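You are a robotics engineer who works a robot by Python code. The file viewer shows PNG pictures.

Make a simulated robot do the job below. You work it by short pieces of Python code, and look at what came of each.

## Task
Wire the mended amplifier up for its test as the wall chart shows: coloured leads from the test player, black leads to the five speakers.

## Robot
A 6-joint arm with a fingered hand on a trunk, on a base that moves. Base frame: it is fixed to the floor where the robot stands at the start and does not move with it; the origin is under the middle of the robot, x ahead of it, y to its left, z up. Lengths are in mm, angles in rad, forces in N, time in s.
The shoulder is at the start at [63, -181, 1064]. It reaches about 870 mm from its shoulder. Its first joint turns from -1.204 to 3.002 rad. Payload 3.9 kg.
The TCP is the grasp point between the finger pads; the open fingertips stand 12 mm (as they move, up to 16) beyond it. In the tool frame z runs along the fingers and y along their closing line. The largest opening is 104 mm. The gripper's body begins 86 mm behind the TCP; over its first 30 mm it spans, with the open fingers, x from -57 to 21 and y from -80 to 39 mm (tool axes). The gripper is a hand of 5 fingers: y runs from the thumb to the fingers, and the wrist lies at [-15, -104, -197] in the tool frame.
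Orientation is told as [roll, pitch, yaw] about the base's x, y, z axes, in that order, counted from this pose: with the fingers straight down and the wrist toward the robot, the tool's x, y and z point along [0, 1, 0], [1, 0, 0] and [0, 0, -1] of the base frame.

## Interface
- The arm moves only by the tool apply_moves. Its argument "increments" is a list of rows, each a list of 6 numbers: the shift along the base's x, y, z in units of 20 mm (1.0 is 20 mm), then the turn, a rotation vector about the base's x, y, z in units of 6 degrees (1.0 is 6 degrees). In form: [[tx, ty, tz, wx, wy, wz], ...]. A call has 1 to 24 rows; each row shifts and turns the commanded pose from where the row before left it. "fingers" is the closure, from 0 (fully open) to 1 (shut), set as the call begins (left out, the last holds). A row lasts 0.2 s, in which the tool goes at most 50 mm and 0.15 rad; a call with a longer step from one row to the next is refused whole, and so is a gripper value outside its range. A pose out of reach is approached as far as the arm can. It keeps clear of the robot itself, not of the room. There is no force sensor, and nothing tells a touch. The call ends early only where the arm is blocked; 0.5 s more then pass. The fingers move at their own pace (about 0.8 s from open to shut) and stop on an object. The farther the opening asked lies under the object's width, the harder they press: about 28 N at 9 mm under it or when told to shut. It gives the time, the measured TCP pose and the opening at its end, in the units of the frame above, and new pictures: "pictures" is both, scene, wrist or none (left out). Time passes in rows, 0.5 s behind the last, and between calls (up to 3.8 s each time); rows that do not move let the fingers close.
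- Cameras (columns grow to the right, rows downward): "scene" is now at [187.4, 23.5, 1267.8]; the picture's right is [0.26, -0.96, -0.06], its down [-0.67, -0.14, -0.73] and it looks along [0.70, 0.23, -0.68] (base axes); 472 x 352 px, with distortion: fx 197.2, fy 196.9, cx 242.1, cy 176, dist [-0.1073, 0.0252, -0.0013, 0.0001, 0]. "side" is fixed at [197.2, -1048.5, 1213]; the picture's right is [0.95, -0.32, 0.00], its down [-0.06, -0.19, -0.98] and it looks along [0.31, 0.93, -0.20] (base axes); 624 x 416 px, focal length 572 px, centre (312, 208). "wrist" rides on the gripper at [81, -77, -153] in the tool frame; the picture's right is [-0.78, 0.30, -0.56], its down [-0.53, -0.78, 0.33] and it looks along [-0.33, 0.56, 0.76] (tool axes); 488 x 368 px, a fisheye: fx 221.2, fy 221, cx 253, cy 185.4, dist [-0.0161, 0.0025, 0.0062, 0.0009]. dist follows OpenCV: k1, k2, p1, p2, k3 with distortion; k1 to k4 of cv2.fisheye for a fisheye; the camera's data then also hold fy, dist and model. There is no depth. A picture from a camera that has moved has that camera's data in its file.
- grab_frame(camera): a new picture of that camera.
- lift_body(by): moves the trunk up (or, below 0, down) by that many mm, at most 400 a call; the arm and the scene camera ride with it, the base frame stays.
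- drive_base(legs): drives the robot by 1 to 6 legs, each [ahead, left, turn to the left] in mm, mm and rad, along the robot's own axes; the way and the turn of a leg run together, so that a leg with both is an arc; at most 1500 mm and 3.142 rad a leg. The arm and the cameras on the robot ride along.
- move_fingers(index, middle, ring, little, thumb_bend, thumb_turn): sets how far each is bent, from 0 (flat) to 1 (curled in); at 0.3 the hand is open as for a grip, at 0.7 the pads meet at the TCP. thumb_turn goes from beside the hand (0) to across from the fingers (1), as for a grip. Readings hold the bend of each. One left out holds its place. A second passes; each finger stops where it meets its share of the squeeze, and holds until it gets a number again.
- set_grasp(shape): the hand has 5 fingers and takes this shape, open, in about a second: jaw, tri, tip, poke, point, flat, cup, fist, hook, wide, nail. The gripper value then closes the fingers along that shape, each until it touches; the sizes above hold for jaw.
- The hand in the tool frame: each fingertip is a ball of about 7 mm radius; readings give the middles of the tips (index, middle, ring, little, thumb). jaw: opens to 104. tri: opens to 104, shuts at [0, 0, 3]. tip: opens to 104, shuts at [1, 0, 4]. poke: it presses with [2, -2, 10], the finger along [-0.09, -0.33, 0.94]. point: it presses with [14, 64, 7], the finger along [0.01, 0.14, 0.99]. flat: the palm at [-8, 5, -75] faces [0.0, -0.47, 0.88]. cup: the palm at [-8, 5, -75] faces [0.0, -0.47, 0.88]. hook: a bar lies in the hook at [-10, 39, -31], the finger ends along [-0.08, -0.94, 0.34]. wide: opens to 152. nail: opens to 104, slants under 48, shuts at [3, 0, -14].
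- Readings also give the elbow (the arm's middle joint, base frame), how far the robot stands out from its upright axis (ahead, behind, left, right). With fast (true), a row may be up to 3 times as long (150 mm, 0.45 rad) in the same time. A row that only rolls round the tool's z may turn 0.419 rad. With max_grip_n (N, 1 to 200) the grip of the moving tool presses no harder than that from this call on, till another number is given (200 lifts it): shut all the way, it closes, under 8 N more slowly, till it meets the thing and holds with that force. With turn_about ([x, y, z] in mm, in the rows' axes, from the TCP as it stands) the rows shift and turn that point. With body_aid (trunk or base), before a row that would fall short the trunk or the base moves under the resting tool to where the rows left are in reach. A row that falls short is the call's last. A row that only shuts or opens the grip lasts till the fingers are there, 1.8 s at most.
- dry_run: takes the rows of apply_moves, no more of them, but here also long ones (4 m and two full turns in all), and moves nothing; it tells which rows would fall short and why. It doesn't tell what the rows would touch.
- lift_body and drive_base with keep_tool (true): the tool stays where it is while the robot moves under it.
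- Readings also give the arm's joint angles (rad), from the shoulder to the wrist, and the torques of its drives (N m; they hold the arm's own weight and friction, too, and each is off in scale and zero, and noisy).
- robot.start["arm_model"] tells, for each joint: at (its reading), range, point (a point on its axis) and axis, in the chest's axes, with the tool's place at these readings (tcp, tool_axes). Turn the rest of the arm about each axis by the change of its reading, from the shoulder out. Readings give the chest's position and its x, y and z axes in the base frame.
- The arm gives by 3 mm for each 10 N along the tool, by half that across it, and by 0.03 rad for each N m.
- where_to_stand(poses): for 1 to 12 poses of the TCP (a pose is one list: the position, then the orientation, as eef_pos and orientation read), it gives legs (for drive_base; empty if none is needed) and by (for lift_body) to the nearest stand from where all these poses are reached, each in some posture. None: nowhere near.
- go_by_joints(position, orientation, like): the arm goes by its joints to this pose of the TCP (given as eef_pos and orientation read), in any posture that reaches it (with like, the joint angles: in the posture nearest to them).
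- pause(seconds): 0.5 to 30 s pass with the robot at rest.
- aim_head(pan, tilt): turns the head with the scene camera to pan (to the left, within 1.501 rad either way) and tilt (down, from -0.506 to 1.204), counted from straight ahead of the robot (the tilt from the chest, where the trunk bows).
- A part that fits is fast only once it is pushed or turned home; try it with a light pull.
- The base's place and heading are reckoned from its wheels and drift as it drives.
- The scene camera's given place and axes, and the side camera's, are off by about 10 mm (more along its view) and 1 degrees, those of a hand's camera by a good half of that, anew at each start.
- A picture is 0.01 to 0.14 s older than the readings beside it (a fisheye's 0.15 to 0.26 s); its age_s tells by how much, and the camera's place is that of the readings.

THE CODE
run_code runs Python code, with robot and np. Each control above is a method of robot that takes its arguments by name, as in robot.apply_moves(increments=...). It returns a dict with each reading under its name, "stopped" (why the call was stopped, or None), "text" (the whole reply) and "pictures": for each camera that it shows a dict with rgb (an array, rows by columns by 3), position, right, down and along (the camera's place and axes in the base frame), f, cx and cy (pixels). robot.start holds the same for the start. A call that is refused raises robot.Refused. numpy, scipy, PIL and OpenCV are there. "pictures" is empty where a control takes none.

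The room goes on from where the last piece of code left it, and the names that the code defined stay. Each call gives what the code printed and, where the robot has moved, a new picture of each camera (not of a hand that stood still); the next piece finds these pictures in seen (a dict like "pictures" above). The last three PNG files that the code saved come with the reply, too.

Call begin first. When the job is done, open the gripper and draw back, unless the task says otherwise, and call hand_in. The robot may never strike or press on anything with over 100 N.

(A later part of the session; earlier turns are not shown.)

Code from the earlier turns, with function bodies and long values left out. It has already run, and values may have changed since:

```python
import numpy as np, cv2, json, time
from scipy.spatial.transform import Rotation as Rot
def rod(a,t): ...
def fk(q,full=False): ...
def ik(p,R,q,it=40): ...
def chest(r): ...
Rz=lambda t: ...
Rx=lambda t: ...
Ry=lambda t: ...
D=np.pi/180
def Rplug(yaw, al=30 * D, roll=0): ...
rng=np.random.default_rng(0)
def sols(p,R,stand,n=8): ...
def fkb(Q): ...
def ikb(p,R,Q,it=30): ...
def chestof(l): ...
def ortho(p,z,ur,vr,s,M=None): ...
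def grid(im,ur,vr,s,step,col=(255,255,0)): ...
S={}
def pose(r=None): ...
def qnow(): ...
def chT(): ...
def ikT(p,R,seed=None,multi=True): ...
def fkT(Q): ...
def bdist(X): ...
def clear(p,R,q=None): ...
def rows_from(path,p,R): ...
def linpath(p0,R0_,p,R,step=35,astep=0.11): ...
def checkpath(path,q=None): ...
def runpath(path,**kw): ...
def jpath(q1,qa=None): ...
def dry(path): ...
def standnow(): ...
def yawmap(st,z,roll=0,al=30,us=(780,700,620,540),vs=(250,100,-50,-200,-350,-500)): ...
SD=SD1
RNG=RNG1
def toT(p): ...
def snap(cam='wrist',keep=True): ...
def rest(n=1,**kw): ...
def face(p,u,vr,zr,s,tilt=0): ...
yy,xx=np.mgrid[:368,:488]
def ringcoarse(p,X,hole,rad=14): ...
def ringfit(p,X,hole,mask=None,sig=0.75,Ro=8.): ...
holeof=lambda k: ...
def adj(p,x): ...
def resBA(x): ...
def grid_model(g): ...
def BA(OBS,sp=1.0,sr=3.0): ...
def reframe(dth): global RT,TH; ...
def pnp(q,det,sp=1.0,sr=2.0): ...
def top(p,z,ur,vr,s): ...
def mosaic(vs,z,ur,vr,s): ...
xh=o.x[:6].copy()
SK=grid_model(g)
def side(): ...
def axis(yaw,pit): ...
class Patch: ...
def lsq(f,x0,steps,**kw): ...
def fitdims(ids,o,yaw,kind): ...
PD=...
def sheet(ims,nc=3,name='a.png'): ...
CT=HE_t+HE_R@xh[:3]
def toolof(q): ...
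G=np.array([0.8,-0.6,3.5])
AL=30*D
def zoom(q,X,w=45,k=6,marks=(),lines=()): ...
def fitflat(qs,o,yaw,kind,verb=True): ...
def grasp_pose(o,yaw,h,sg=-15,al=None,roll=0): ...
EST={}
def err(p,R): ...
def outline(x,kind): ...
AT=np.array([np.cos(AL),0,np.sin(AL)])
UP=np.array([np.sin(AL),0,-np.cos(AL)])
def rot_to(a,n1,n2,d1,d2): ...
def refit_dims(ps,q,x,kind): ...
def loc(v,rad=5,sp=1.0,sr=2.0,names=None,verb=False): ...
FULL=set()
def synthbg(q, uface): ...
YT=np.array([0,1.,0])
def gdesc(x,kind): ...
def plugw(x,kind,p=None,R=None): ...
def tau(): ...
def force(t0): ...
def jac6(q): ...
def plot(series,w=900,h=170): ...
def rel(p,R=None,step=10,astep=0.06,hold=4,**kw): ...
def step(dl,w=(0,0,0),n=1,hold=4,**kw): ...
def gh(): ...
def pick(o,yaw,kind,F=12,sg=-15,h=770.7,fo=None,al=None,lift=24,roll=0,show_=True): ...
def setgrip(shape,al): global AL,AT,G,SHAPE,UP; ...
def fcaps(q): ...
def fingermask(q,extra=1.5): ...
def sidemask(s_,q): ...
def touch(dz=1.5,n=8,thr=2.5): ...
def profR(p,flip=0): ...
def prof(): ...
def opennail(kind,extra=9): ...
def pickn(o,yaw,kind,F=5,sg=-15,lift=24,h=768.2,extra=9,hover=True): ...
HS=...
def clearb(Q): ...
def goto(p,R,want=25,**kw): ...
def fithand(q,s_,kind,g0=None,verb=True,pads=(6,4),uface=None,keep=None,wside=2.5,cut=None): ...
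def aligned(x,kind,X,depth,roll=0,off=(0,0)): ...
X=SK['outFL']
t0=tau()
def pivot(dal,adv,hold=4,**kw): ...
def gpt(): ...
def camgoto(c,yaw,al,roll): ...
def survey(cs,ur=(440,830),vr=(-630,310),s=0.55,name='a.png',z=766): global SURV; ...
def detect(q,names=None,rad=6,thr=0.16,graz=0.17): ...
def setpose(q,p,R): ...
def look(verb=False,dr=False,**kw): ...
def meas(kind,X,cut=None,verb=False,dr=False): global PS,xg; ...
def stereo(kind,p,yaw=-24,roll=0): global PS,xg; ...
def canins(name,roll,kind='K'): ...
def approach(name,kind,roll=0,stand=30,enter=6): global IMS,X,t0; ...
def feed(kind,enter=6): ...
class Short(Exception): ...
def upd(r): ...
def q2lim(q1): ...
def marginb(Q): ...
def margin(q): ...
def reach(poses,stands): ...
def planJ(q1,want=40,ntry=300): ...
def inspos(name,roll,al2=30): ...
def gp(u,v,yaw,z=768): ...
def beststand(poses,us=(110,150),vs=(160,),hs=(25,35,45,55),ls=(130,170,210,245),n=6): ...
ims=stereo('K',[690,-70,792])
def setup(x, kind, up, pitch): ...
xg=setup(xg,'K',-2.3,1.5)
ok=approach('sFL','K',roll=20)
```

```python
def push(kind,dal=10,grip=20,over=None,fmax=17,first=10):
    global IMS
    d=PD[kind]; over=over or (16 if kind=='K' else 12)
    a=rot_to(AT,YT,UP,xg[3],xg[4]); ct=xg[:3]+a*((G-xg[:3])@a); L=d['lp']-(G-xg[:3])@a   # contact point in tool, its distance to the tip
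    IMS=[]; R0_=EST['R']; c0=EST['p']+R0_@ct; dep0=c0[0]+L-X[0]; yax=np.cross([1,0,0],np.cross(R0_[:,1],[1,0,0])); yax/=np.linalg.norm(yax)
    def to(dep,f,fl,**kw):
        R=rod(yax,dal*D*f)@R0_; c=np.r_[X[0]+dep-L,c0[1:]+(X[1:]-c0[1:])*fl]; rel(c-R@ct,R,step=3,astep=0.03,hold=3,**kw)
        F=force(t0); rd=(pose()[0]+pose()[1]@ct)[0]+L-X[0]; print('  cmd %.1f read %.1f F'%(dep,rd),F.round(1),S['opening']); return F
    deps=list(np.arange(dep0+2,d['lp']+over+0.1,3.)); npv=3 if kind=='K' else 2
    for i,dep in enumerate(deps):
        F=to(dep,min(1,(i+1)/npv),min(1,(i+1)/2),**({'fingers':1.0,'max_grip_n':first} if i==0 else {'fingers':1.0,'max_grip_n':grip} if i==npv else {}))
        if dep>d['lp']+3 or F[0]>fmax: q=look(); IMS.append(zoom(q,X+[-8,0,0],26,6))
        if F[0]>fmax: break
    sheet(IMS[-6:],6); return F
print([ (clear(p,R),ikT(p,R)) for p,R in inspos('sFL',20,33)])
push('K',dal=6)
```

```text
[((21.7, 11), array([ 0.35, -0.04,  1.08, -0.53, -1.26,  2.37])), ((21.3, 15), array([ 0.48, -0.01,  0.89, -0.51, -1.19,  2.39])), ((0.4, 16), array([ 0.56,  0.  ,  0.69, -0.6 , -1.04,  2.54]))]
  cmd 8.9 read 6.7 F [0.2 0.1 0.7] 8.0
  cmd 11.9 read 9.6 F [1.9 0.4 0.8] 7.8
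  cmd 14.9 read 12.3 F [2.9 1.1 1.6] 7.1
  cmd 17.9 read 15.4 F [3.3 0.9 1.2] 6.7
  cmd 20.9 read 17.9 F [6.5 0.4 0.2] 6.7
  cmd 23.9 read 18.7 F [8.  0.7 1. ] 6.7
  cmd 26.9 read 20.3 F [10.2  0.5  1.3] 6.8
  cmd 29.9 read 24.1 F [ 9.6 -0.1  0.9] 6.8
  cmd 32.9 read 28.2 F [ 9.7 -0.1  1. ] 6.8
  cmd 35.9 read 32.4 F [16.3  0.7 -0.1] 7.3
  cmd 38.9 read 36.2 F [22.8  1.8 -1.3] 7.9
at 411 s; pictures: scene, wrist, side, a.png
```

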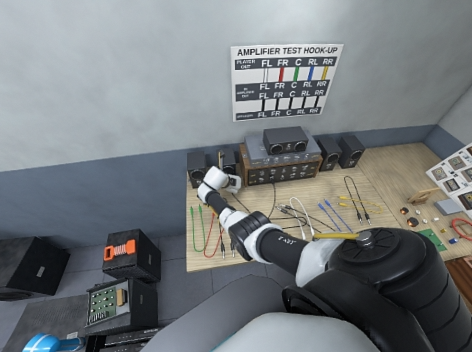

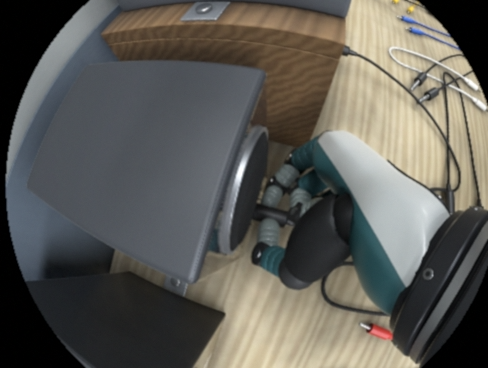

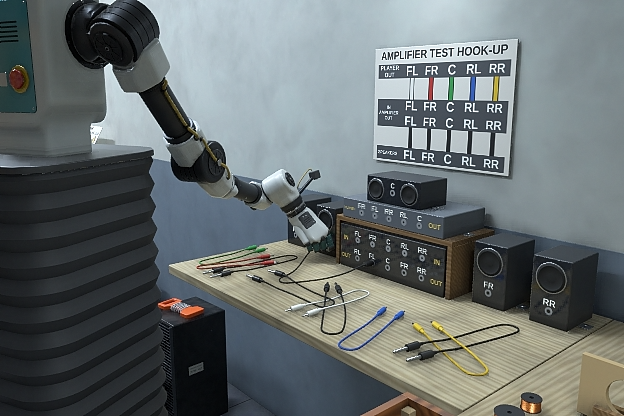

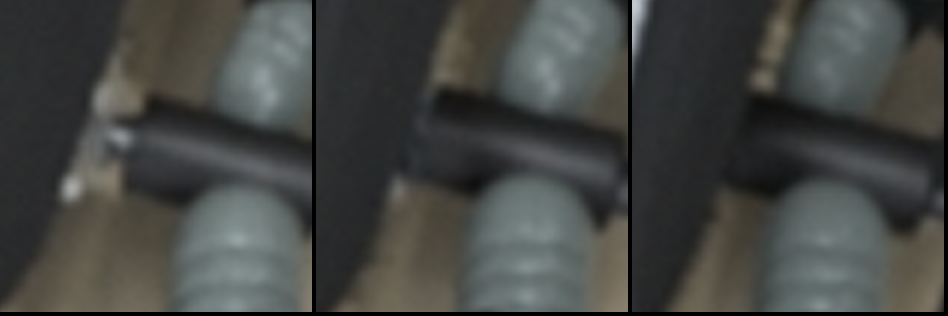

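```python
def release(name,kind,up=(-6,0,18),back=(-45,0,12),fo=None):
    for k in range(8):
        F=force(t0)
        if F[0]<-1.5: break
        step([-max(1.5,min(5,0.45*(F[0]+2))),0,0],hold=3)
    print('pull',force(t0).round(1))
    step([1.5,0,0],hold=1); rest(4,fingers=fo or 1-(2*PD[kind]['rb']+9)/104,max_grip_n=200); upd(robot.move_fingers(middle=1,ring=1,little=1))
    Rr=EST['R']@UP; Rr[0]=0; Rr/=np.linalg.norm(Rr)
    step(np.array([up[0],0,0])+Rr*up[2],n=3,hold=0); step(back,n=2)
    FULL.add(name); return verify(name,kind)
def verify(name,kind,q=None):
    q=q or look(); X=SK[name]; d=PD[kind]; m=fingermask(q)
    uv=np.stack([xx,yy],-1); 
    P_=Patch(q,X,np.array([1.,0,0]),dict(d,lp=0.1),mask=m,pad=3,ss=2,smin=-d['lb']-6)
    b,s0,cot=P_.geo(X,np.array([1.,0,0])); keep=(P_.pool(s0)<-10)[P_.use]
    gs=np.arange(-8,3,0.25); cs=[np.sum(np.sqrt(1+(P_.res(X+[g_,0,0],np.array([1.,0,0]),d)[np.tile(keep,3)]/1.5)**2)) for g_ in gs]
    print(name,'gap by rear edge %.2f'%-gs[int(np.argmin(cs))],'rings',len(q['det']))
    sheet([zoom(q,X-[12,0,0],30,7),zoom(q,X-[12,0,0],30,7,lines=outline(np.r_[X,0,0],kind)[1:]),zoom(side(),X,21,10)],3,'b.png')
release('sFL','K')
```

```text
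pull [-2.7  3.1  2.8]
sFL gap by rear edge 1.00 rings 1
at 421 s; pictures: scene, wrist, side, b.png
```

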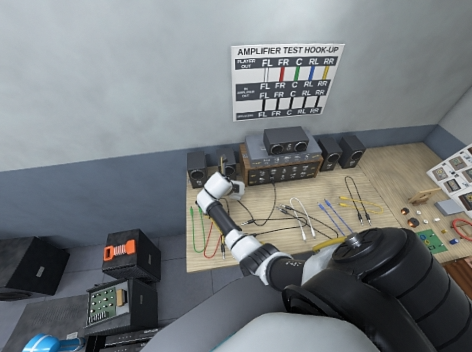

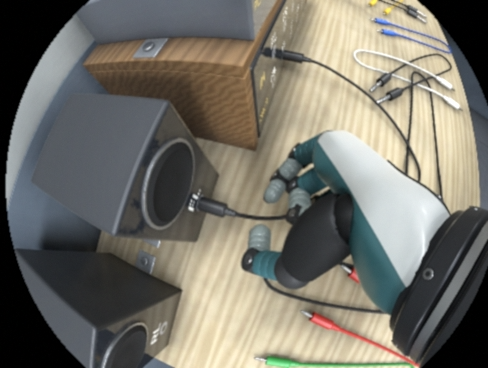

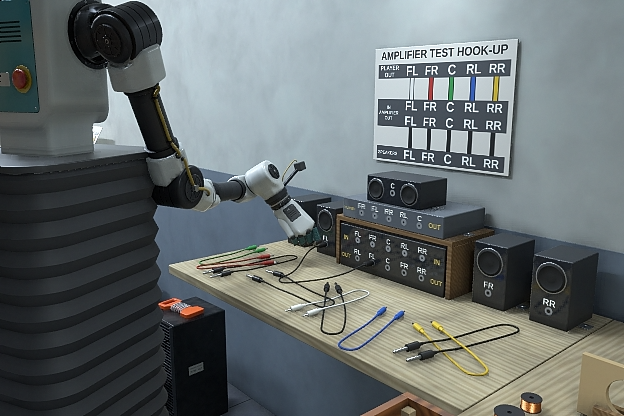

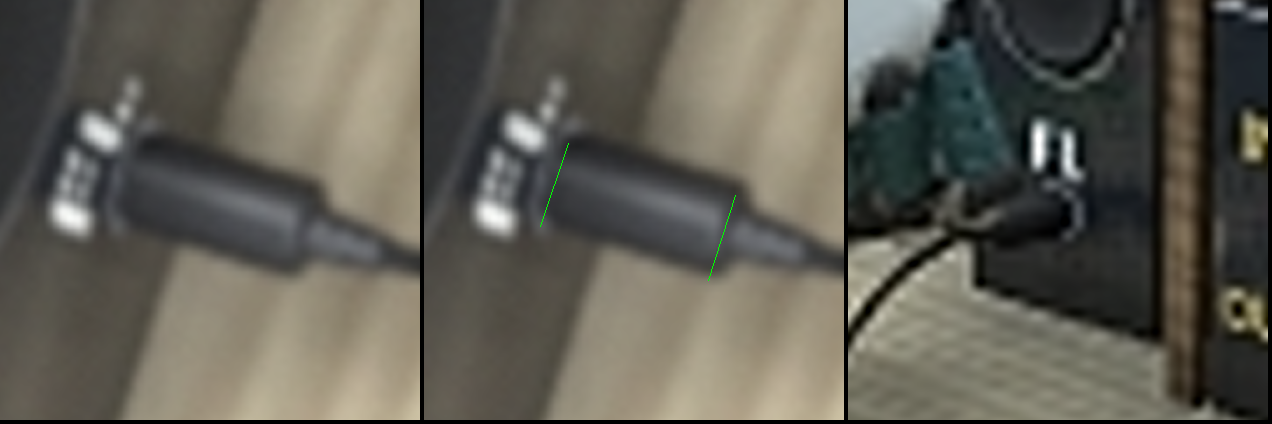

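```python
def push(kind,dal=10,grip=20,over=None,fmax=17,first=10):
    global IMS
    d=PD[kind]; over=over or (19 if kind=='K' else 14)
    a=rot_to(AT,YT,UP,xg[3],xg[4]); ct=xg[:3]+a*((G-xg[:3])@a); L=d['lp']-(G-xg[:3])@a
    IMS=[]; R0_=EST['R']; c0=EST['p']+R0_@ct; dep0=c0[0]+L-X[0]; yax=np.cross([1,0,0],np.cross(R0_[:,1],[1,0,0])); yax/=np.linalg.norm(yax); log=[]
    def to(dep,f,fl,**kw):
        R=rod(yax,dal*D*f)@R0_; c=np.r_[X[0]+dep-L,c0[1:]+(X[1:]-c0[1:])*fl]; rel(c-R@ct,R,step=3,astep=0.03,hold=3,**kw)
        F=force(t0); rd=(pose()[0]+pose()[1]@ct)[0]+L-X[0]; log.append('%.0f/%.1f:%.1fN'%(dep,rd,F[0])); return F
    deps=list(np.arange(dep0+2,d['lp']+over+0.1,3. if kind=='K' else 2.)); npv=3 if kind=='K' else 2
    for i,dep in enumerate(deps):
        F=to(dep,min(1,(i+1)/npv),min(1,(i+1)/2),**({'fingers':1.0,'max_grip_n':first} if i==0 else {'fingers':1.0,'max_grip_n':grip} if i==npv else {}))
        if dep>d['lp']+2 or F[0]>fmax: q=adj(snap(),xh); IMS.append(zoom(q,X+[-8,0,0],26,5))
        if F[0]>fmax or S['opening']<2: break
    print(' '.join(log),F.round(1),S['opening']); sheet(IMS[-7:],7,'c.png'); return F
step([-20,0,40],n=2,hold=0)
survey([([600,130,1000],90,-5,10),([600,-40,1000],70,-5,10),([590,-170,950],65,-15,0)],vr=(-420,310),s=0.5)
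```

```text
at 433 s; pictures: scene, wrist, side, a.png
```

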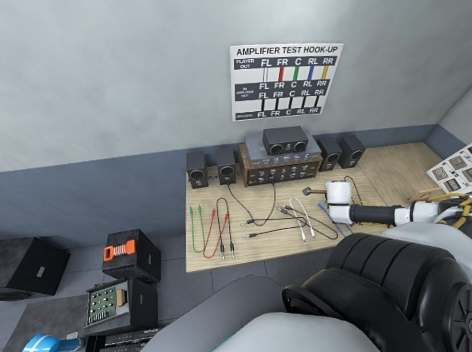

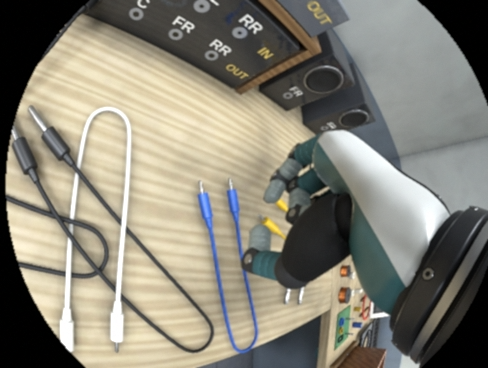

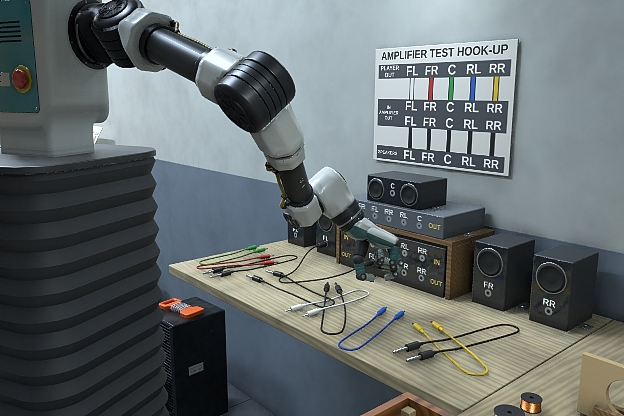

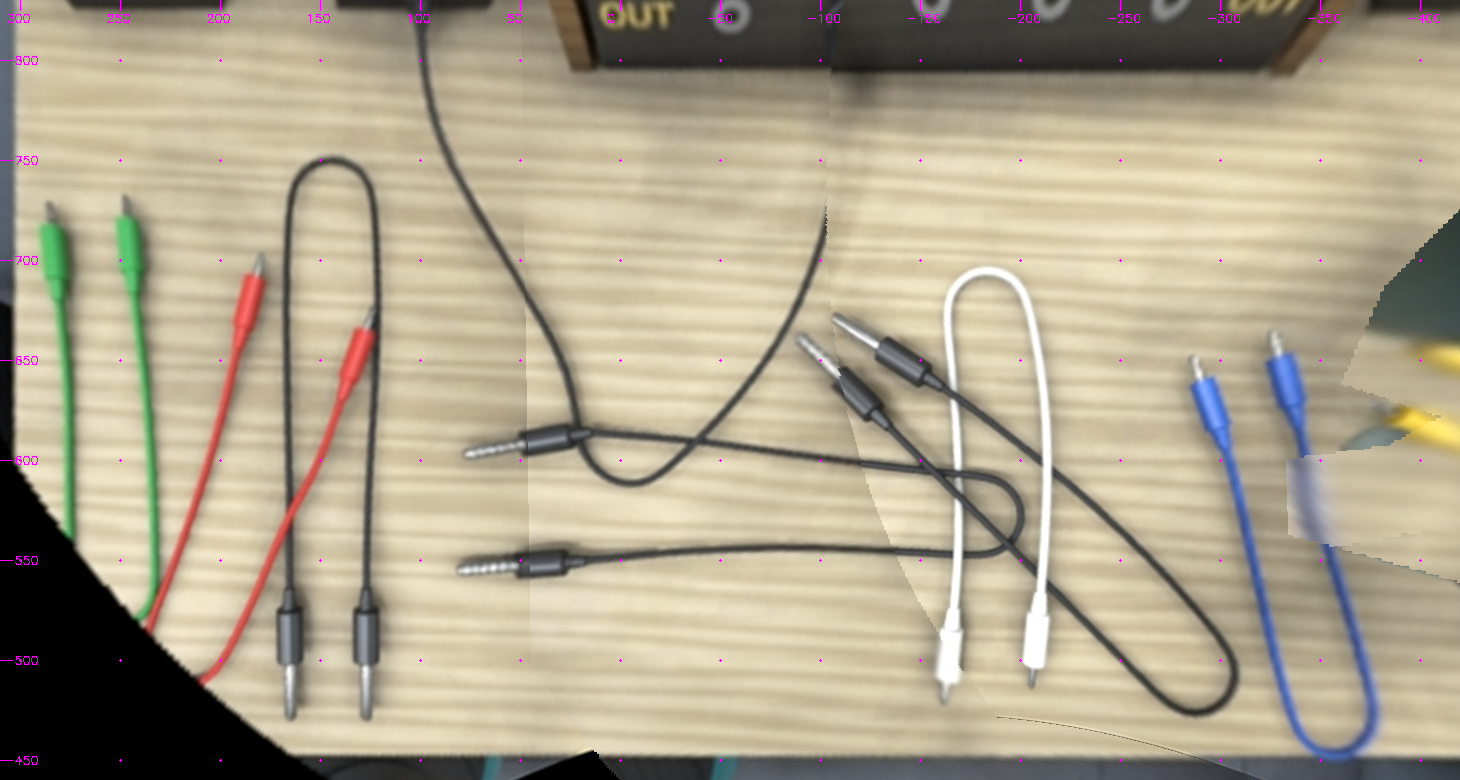

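```python
setgrip('nail',27)
xg=pickn([547,51],93*D,'K',sg=-17)
```

```text
flat [548.35  51.97 765.96] [94.86  0.1 ] rms 1.25
flat [548.46  52.02 765.95] [94.98  0.11] rms 1.33
at [-0.15  0.06  0.73  0.25 -0.22 -0.21] 768.9 -2.6
at [ 0.71 -0.03  0.12 -0.09  0.19  0.25] 768.3 -5.8
shut 9.8 [3.6, 10.9, -13.7] [2.8, -14.6, -14.7] 768.1 [ 0.78  1.25 -4.8 ]
hand s=-17.0 y=0.5 up=-2.2 yaw=-2.1 pitch=-0.0 tip [46.6 -1.2 -2.2] rms 1.32
lifted 8.9 [3.6, 10.9, -13.7] [2.2, -12.2, -16.5]
hand s=-16.7 y=-0.7 up=-2.2 yaw=-0.9 pitch=0.0 tip [46.3 -1.4 -2.2] rms 1.22
at 446 s; pictures: scene, wrist, side, a.png
```

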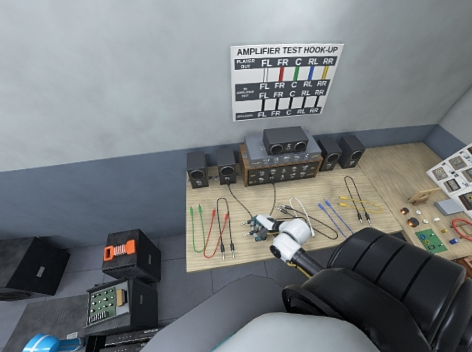

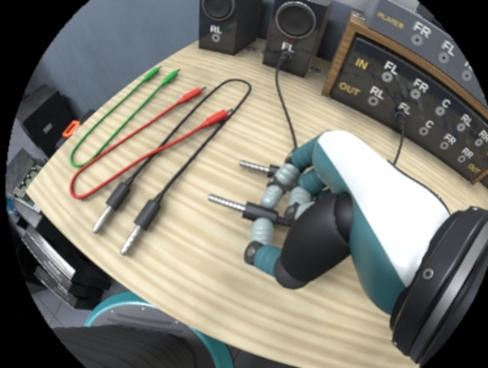

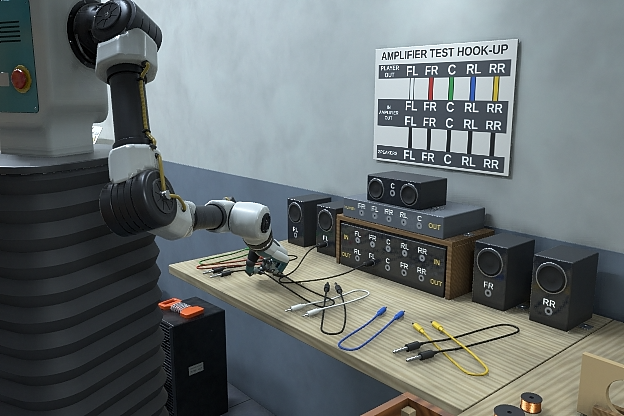

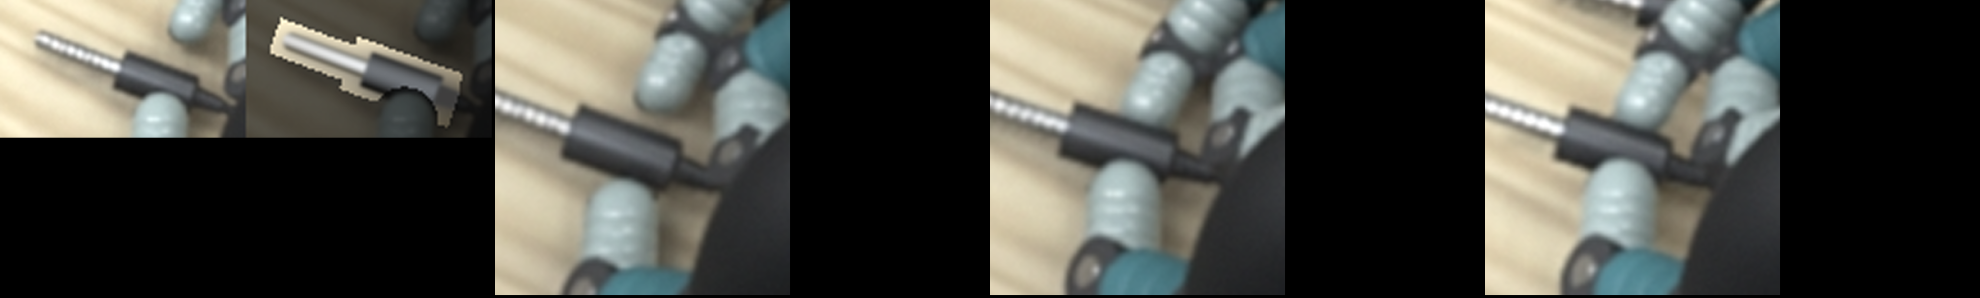

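```python
def carry(pts,**kw):
    for u,v,z,y in pts:
        p,R=gp(u,v,y,z)
        if goto(p,R,want=15,**kw) is None: raise Short('no path')
        kw={}
    rest(4)
def updown(s_,q,kind,ups=(-3,-1,1)):
    x_=[setup(xg,kind,u_,0) for u_ in ups]; t=[plugw(x,kind,*toolof(q))[0] for x in x_]
    return zoom(s_,t[1],14,14,t)
carry([(570,10,835,80),(660,-130,835,20)],fingers=1.0,max_grip_n=8)
xg=setup(xg,'K',-2.3,1.5); ims=stereo('K',[672,-215,790]); sheet(ims,2,'b.png')
```

```text
hand s=-17.6 y=0.0 up=-4.2 yaw=-0.3 pitch=3.3 tip [47.3 -0.2 -1.4] rms 1.71
hand s=-17.5 y=-0.0 up=-3.9 yaw=-0.6 pitch=3.7 tip [47.3 -0.5 -0.9] rms 1.21
at 453 s; pictures: scene, wrist, side, b.png
```

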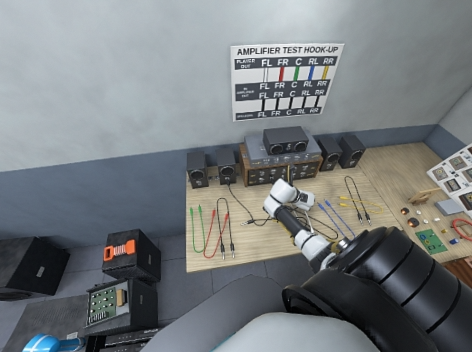

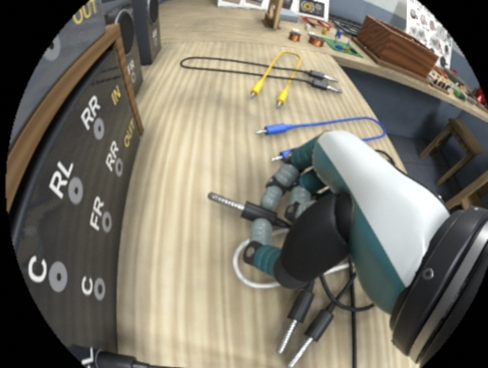

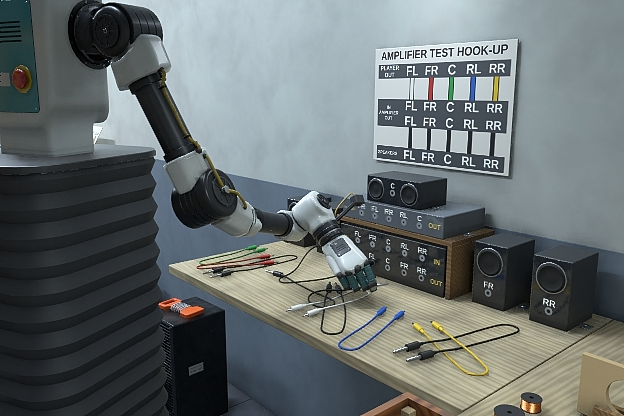

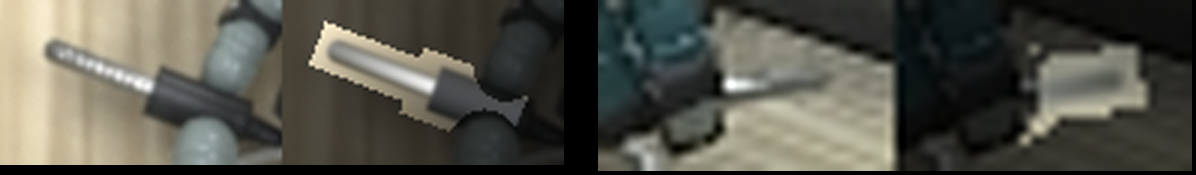

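```python
xg=setup(xg,'K',-2.4,1.2)
ok=approach('outC','K',roll=20); print(ok,clear(EST['p'],EST['R']))
```

```text
hand s=-17.6 y=-1.3 up=-2.4 yaw=1.9 pitch=1.2 tip [47.2  0.3 -1.4] rms 1.06
[-28.77  -3.23  -0.61] [ 1.   -0.02 -0.01] 9 True
[-23.71   0.46   0.48] [ 1. -0. -0.] 9 True
[-9.93  0.78 -0.43] [ 1. -0. -0.] 8 [-0.41  0.79  0.23]
[-3.44  0.46  0.24] [1.   0.02 0.01] 8 [ 0.27 -0.63  0.35]
  feed cmd -1.4  read -1.9 [ 0.04 -0.41 -0.31]
  feed cmd 0.6  read -2.3 [-0.19  0.19  0.07]
  feed cmd 2.6  read 0.2 [-0.1  -0.   -0.06]
  feed cmd 4.6  read 3.3 [-0.11  0.19  0.14]
  feed cmd 6.6  read 3.8 [-0.24  0.42  0.57]
True (18.9, 0)
at 467 s; pictures: scene, wrist, side, a.png
```

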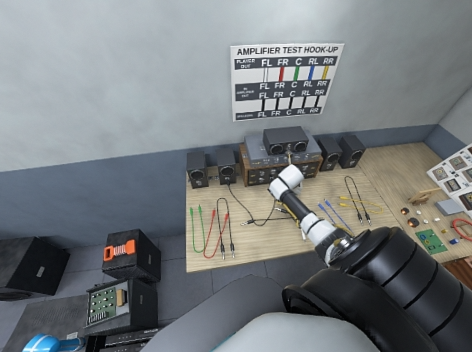

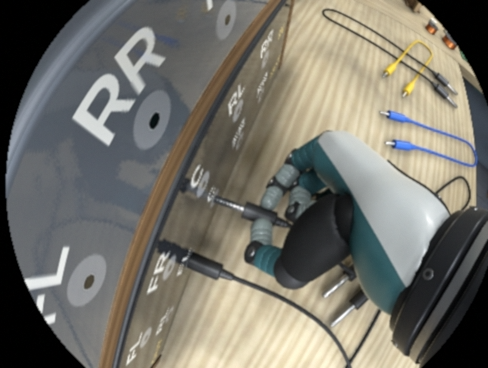

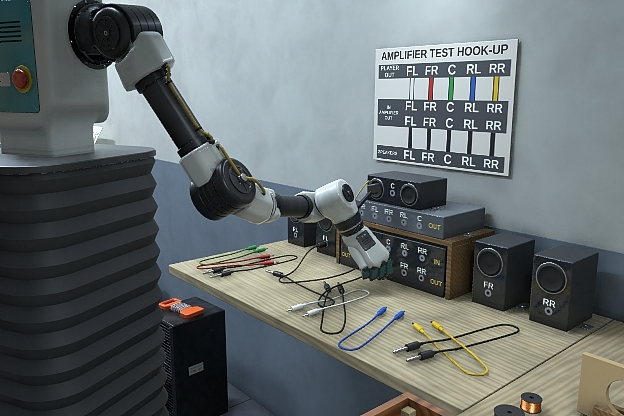

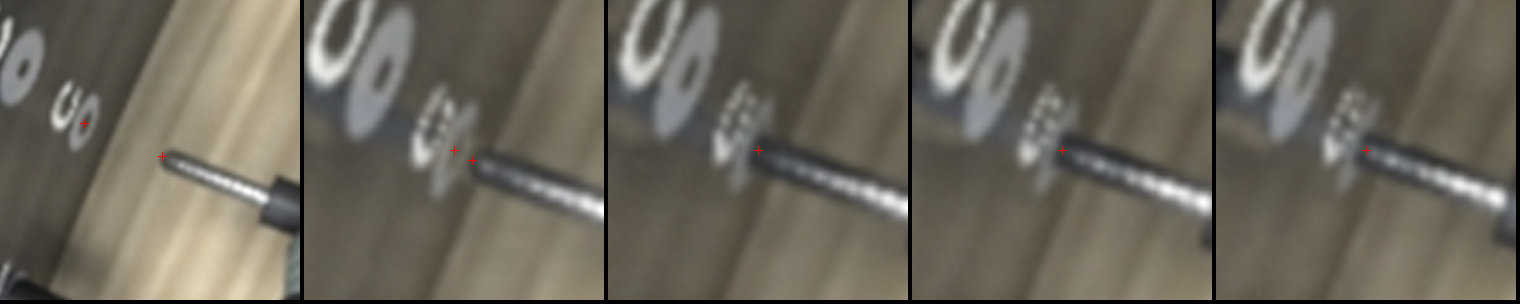

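```python
def cl_all(p,R): return (bdist(p+HS[:,:3]@R.T)-HS[:,3]).round(0)
p,R=inspos('outC',20,36)[2]; c=cl_all(p,R); print(c)
if c[:16].min()>2:
    F=push('K',dal=10)
    if F[0]>15: release('outC','K')
```

```text
[16. 56. 70. 44. 29. 38. 49. 28. 16. 15. 26. 16. 28. 18. 18.  9.  0.]
9/7.6:0.2N 12/8.6:0.4N 15/12.1:4.0N 18/13.0:3.9N 21/15.9:6.5N 24/18.6:7.2N 27/20.2:9.7N 30/21.5:14.2N 33/26.8:9.6N 36/30.1:10.2N 39/31.9:11.2N 42/34.2:13.2N 45/36.2:17.9N [17.9 -2.6 -4.6] 7.4
pull [-3.8  1.5 -1.9]
outC gap by rear edge 1.25 rings 13
at 490 s; pictures: scene, wrist, side, c.png, b.png
```

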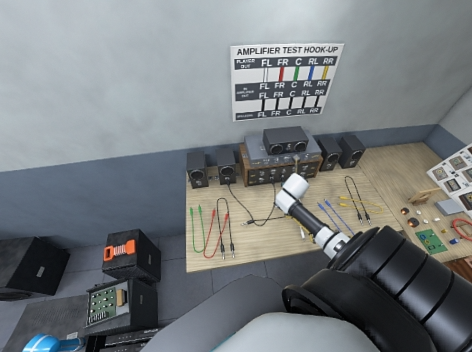

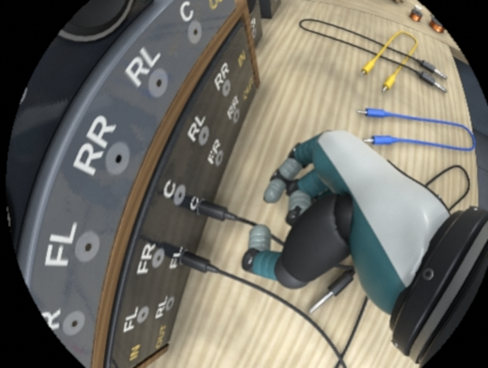

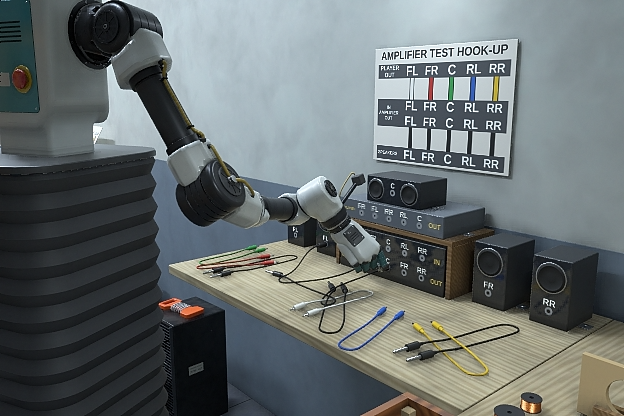

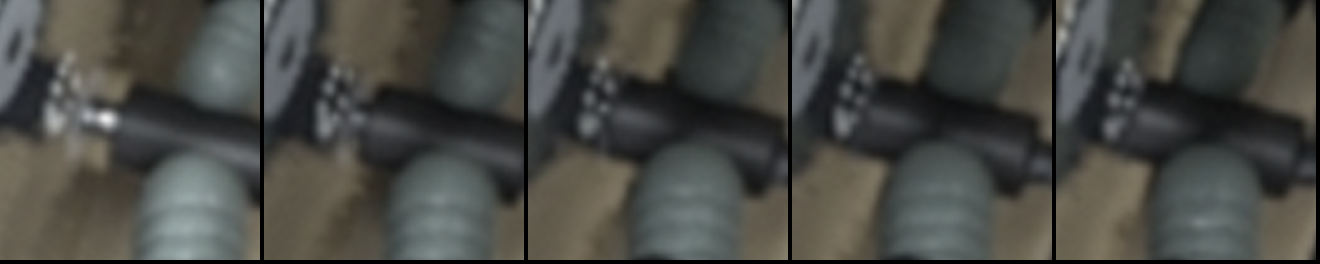

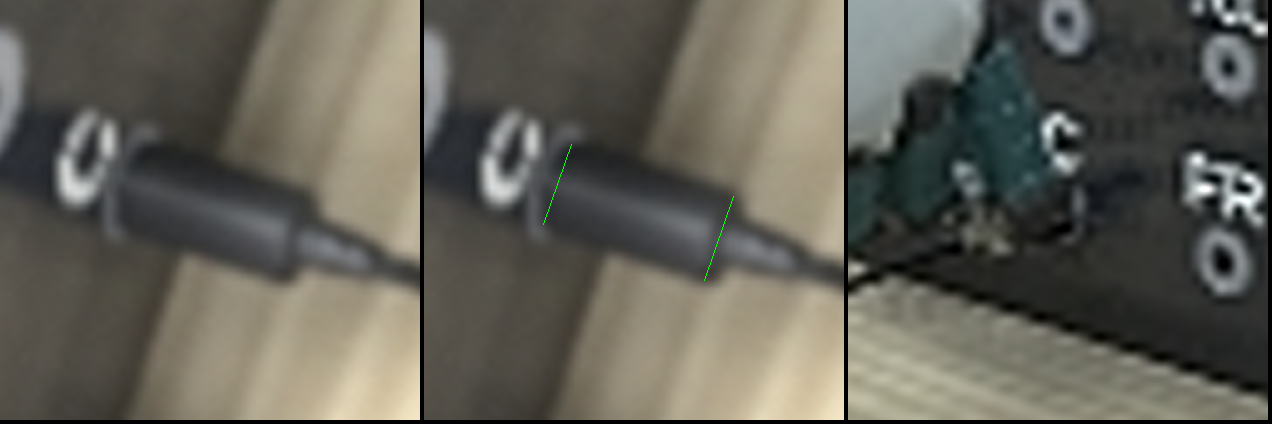

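```python
step([-20,0,40],n=2,hold=0)
survey([([600,-60,990],70,-8,10),([600,-160,940],65,-15,0)],vr=(-420,130),s=0.4)
```

```text
at 499 s; pictures: scene, wrist, side, a.png
```

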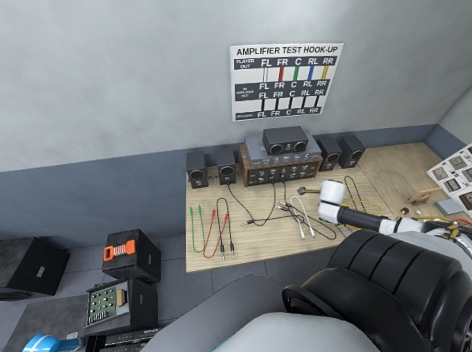

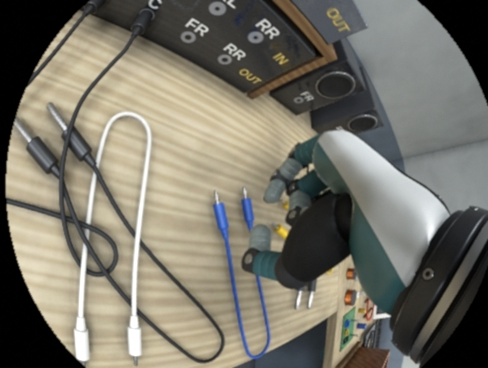

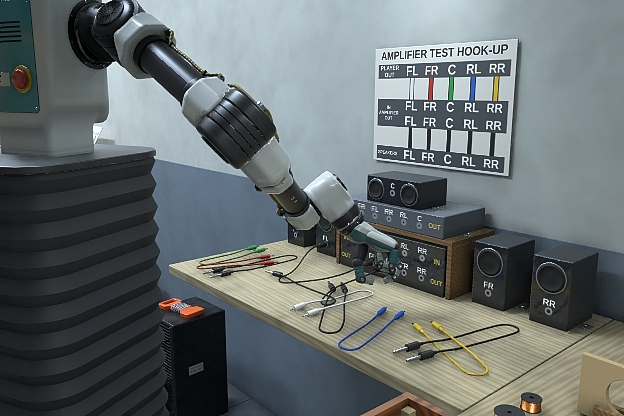

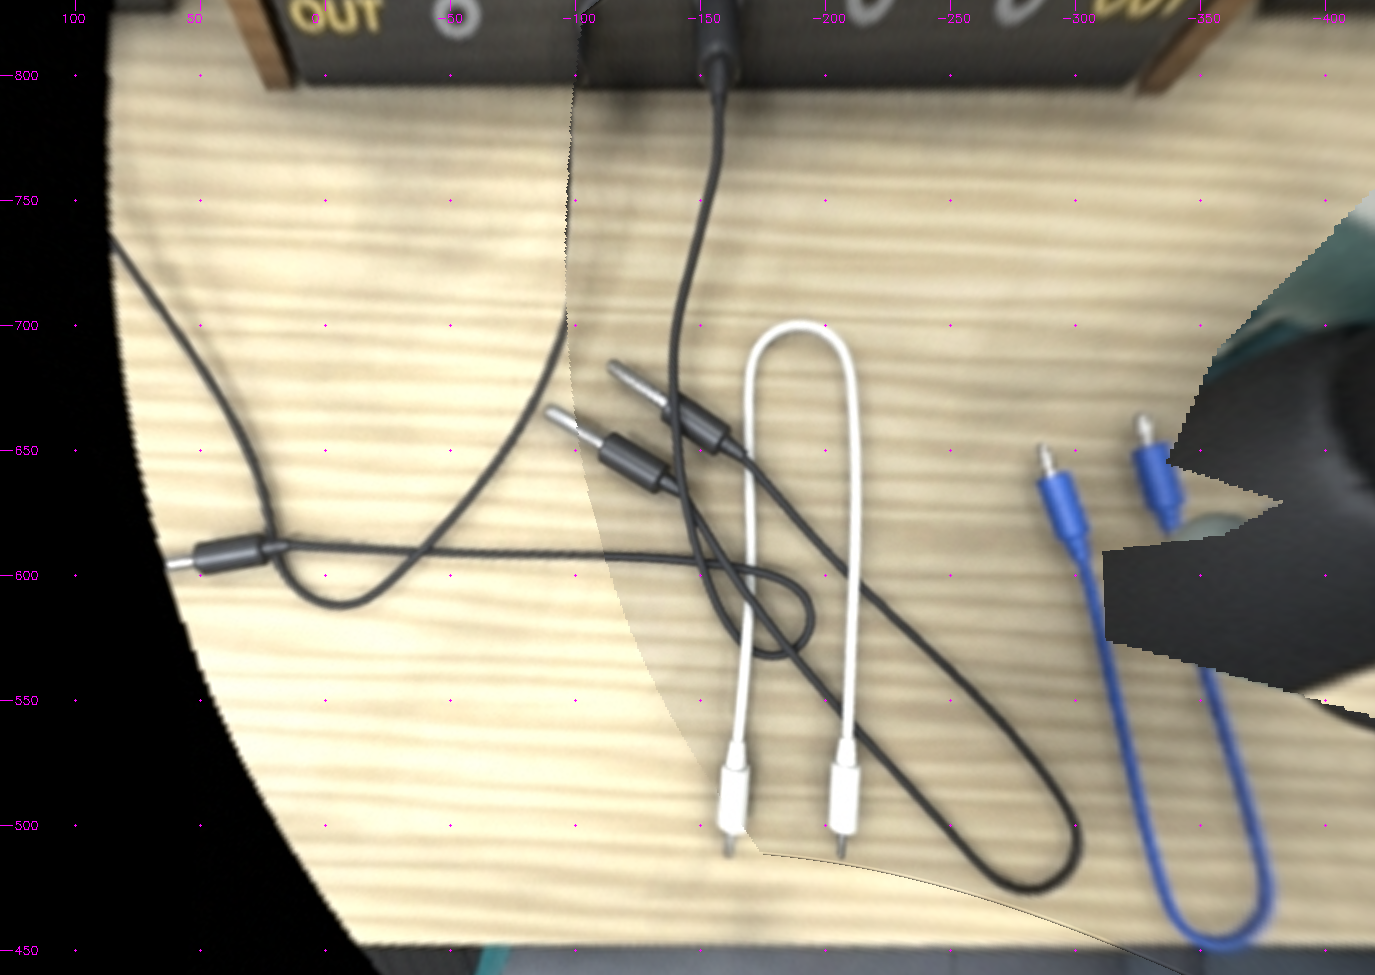

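```python
def gp(u,v,yaw,z=768,al=None,roll=0):
    R=Rplug(yaw*D,AL if al is None else al*D,roll*D); return (np.array([u,v,z])-R@G,R)
for u,v,ys in ((474,-283,(95,110)),(490,-300,(0,10,180)),(530,-283,(35,)),(560,-250,(45,)),(600,-350,(10,35)),(700,-430,(10,35,60)),(740,-480,(10,35))):
    for y in ys: print(u,v,y,reach([gp(u,v,y,z,al) for al in (0,12) for z in (768,830)],[standnow()])[0])
print('right stand')
poses=inspos('sFR',10)+inspos('sRR',10)+inspos('outFR',20,36)+inspos('outRR',20,36)+[gp(545,-450,170),gp(650,-420,70),gp(700,-270,100),gp(650,-300,15)]
beststand(poses,us=(110,150),vs=(-160,-80,0),hs=(0,10,20,30),ls=(130,170,210,245))
```

```text
474 -283 95 [[-1. -1. -1. -1.]]
474 -283 110 [[-1. -1. -1. -1.]]
490 -300 0 [[0.47 0.13 0.38 0.06]]
490 -300 10 [[ 0.41 -1.    0.31 -1.  ]]
490 -300 180 [[0.6  0.09 0.45 0.5 ]]
530 -283 35 [[ 0.4 -1.   0.3 -1. ]]
560 -250 45 [[0.49 0.23 0.39 0.03]]
600 -350 10 [[0.71 0.55 0.65 0.35]]
600 -350 35 [[0.6  0.23 0.36 0.04]]
700 -430 10 [[-1.    0.36  0.07  0.54]]
700 -430 35 [[0.04 0.53 0.15 0.34]]
700 -430 60 [[ 0.05  0.29 -1.    0.18]]
740 -480 10 [[-1. -1. -1. -1.]]
740 -480 35 [[-1. -1. -1. -1.]]
right stand
[110. -80.  20. 130.] [0.6  0.66 0.57 0.75 0.51 0.27 0.22 0.28 0.28 0.35 0.39 0.38 0.26 0.18 0.7  0.2 ]
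[ 110. -160.   30.  130.] [0.46 0.52 0.63 0.58 0.75 0.7  0.23 0.3  0.3  0.34 0.4  0.4  0.66 0.15 0.56 0.15]
[ 110. -160.   30.  170.] [0.58 0.64 0.61 0.68 0.69 0.49 0.22 0.28 0.29 0.31 0.37 0.37 0.62 0.2  0.54 0.13]
[ 110. -160.   30.  210.] [0.54 0.6  0.4  0.71 0.48 0.23 0.21 0.27 0.29 0.29 0.35 0.36 0.53 0.18 0.5  0.12]
[150. -80.  20. 170.] [0.57 0.6  0.61 0.8  0.59 0.38 0.14 0.21 0.21 0.25 0.31 0.31 0.36 0.14 0.61 0.11]
[ 150. -160.   30.  170.] [0.53 0.58 0.61 0.51 0.67 0.72 0.13 0.21 0.22 0.22 0.3  0.31 0.69 0.16 0.5  0.05]
at 499 s; pictures: none, as the robot has not moved
```

```python
def local(q,c,z=762,w=60,s=0.2,marks=(),step_=20):
    ur=(c[0]-w,c[0]+w);vr=(c[1]-w,c[1]+w); im=grid(top(q,z,ur,vr,s)[0],ur,vr,s,step_,(255,0,255))
    for m in marks: cv2.drawMarker(im,(int((vr[1]-m[1])/s),int((ur[1]-m[0])/s)),(255,0,0),0,12)
    return im
p,R=gp(508,-297,20,790,0); goto(p+[0,0,30],R); goto(p,R); opennail('C',2); q=look(True)
sheet([local(q,(508,-297),marks=[(508,-297)]),local(SURV[1],(508,-297),marks=[(508,-297)])],2)
```

```text
loc 286 0 [0. 0. 0. 0. 0. 0.] 0
at 504 s; pictures: scene, wrist, side, a.png
```

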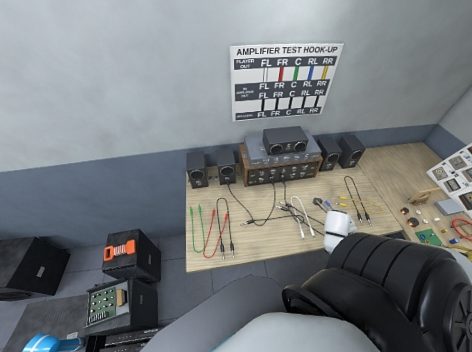

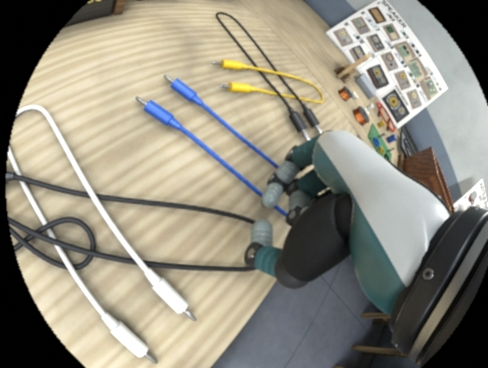

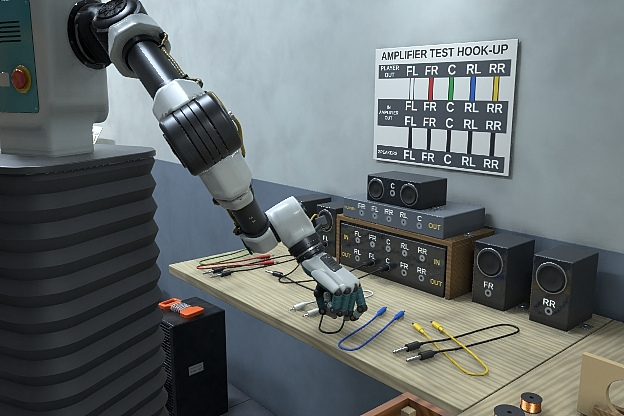

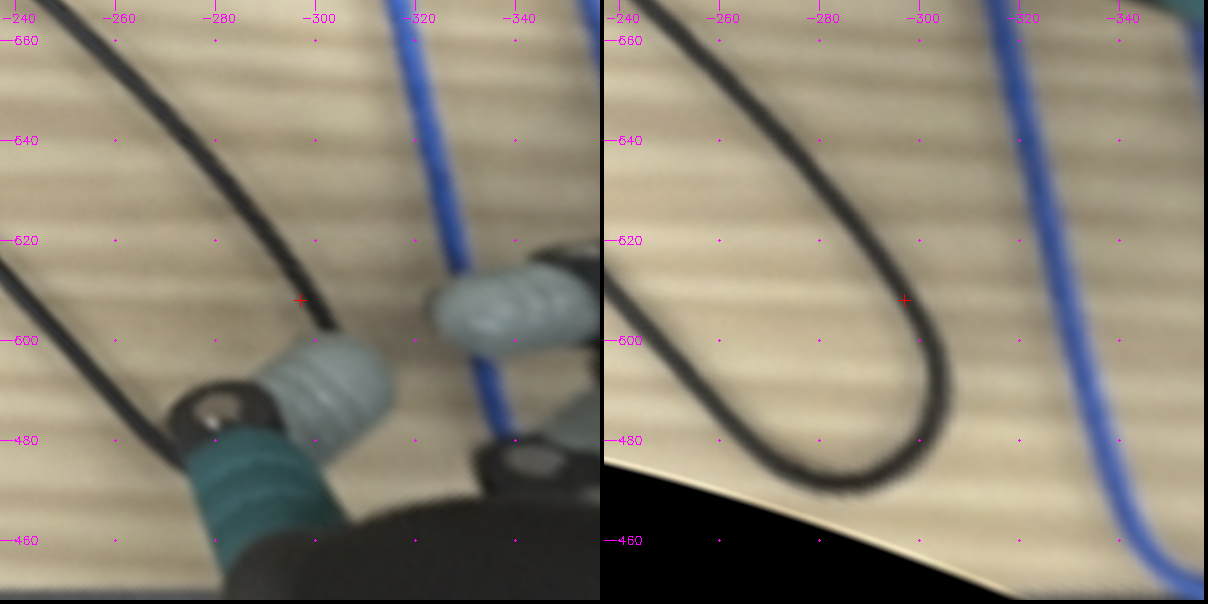

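```python
p,R=gp(508,-298,28,772,0); rel(p,R); look(); touch(1.5,6,2.0); ims=[zoom(EST['q'],gpt(),45,4)]
rest(9,fingers=1.0,max_grip_n=5); q=snap(); ims.append(zoom(adj(q,xh),gpt(),45,4)); print(S['opening'],S['fingertips'][0],S['fingertips'][4])
step([0,0,30],n=4); q=look(); ims.append(zoom(q,gpt(),45,4)); ims.append(zoom(side(),gpt(),36,5)); print(S['opening']); sheet(ims,4)
```

```text
down 771.0 [ 0.85 -0.34 -0.73]
  down 768.7 [ 0.44  0.04 -0.93]
  down 767.4 [ 0.32  0.98 -2.71]
0.1 [4.3, 5.8, -13.2] [2.7, -6.7, -14.6]
0.1
at 513 s; pictures: scene, wrist, side, a.png
```

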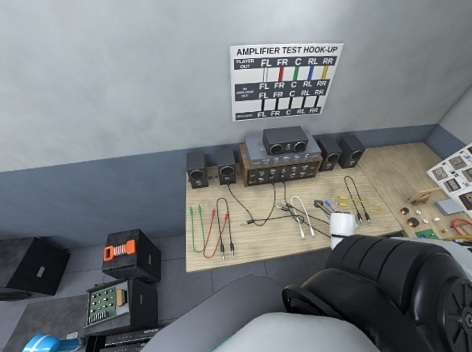

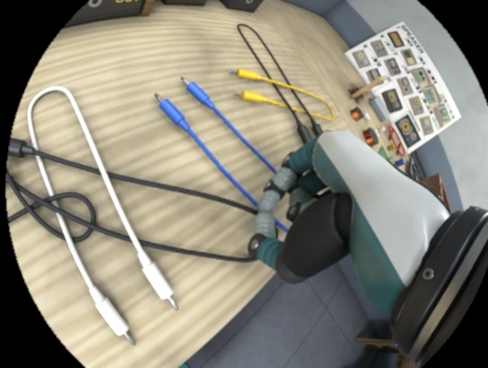

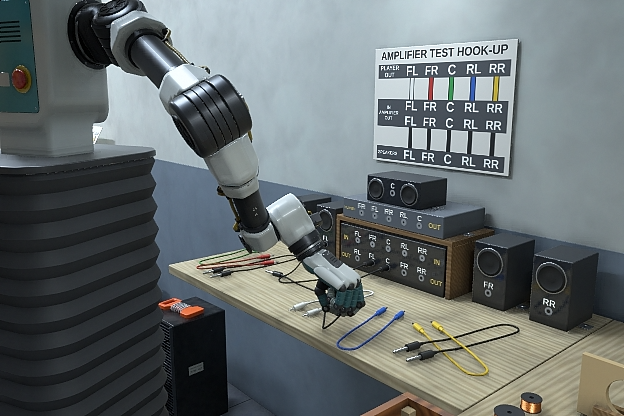

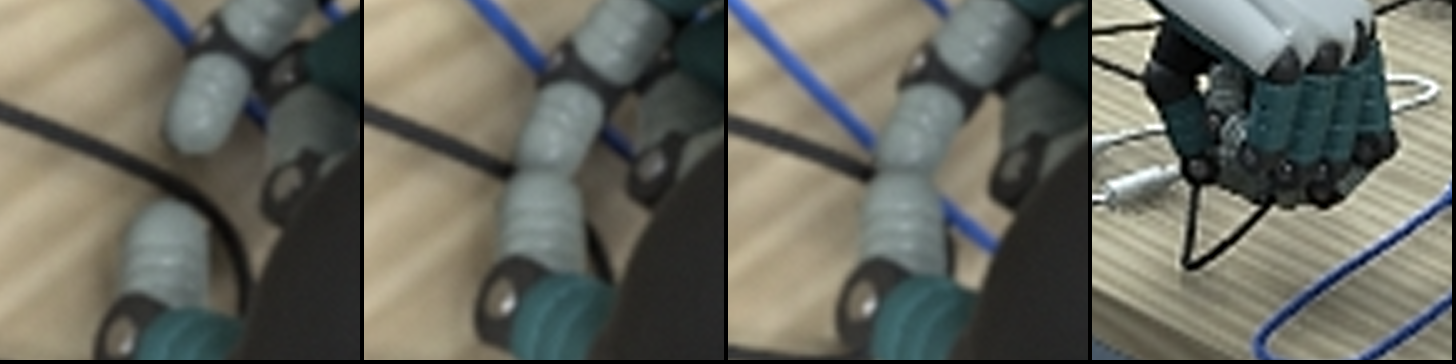

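```python
for u,v in ((520,-380),(540,-450),(560,-510),(600,-520),(560,-560)):
    print(u,v,[(y,al,round(reach([gp(u,v,y,815,al)],[standnow()])[0][0,0],2)) for y in (30,60,80) for al in (0,15)])
ims=[]
p,R=gp(520,-380,30,815,0); look(); rel(p,R,step=10,fingers=1.0,max_grip_n=10); ims.append(zoom(side(),[600,-260,770],100,4))
sheet(ims,2)
```

```text
520 -380 [(30, 0, np.float64(-1.0)), (30, 15, np.float64(-1.0)), (60, 0, np.float64(-1.0)), (60, 15, np.float64(-1.0)), (80, 0, np.float64(-1.0)), (80, 15, np.float64(-1.0))]
540 -450 [(30, 0, np.float64(-1.0)), (30, 15, np.float64(-1.0)), (60, 0, np.float64(-1.0)), (60, 15, np.float64(-1.0)), (80, 0, np.float64(-1.0)), (80, 15, np.float64(-1.0))]
560 -510 [(30, 0, np.float64(0.24)), (30, 15, np.float64(-1.0)), (60, 0, np.float64(-0.18)), (60, 15, np.float64(-1.0)), (80, 0, np.float64(0.2)), (80, 15, np.float64(-1.0))]
600 -520 [(30, 0, np.float64(0.32)), (30, 15, np.float64(0.0)), (60, 0, np.float64(0.04)), (60, 15, np.float64(-1.0)), (80, 0, np.float64(-1.0)), (80, 15, np.float64(-1.0))]
560 -560 [(30, 0, np.float64(0.19)), (30, 15, np.float64(-0.07)), (60, 0, np.float64(-0.02)), (60, 15, np.float64(-1.0)), (80, 0, np.float64(-1.0)), (80, 15, np.float64(-1.0))]
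Traceback (most recent call last):
  File "code76", line 5, in <module>
    p,R=gp(520,-380,30,815,0); look(); rel(p,R,step=10,fingers=1.0,max_grip_n=10); ims.append(zoom(side(),[600,-260,770],100,4))
                                       ~~~^^^^^^^^^^^^^^^^^^^^^^^^^^^^^^^^^^^^^^^
  File "code41", line 6, in rel
    r=upd(robot.apply_moves(increments=rows[i:i+24],**kw))
  File "code61", line 8, in upd
    if bad or r.get('stopped'): raise Short(str(r.get('stopped'))+' '+' '.join(str(r[k]) for k in bad))
                                ^^^^^^^^^^^^^^^^^^^^^^^^^^^^^^^^^^^^^^^^^^^^^^^^^^^^^^^^^^^^^^^^^^^^^^^
Short: None row 7 (row 7: joint 1 at its end (1 is at the shoulder); short by 9.0 mm and 0.0 rad)
at 515 s; pictures: scene, wrist, side
```

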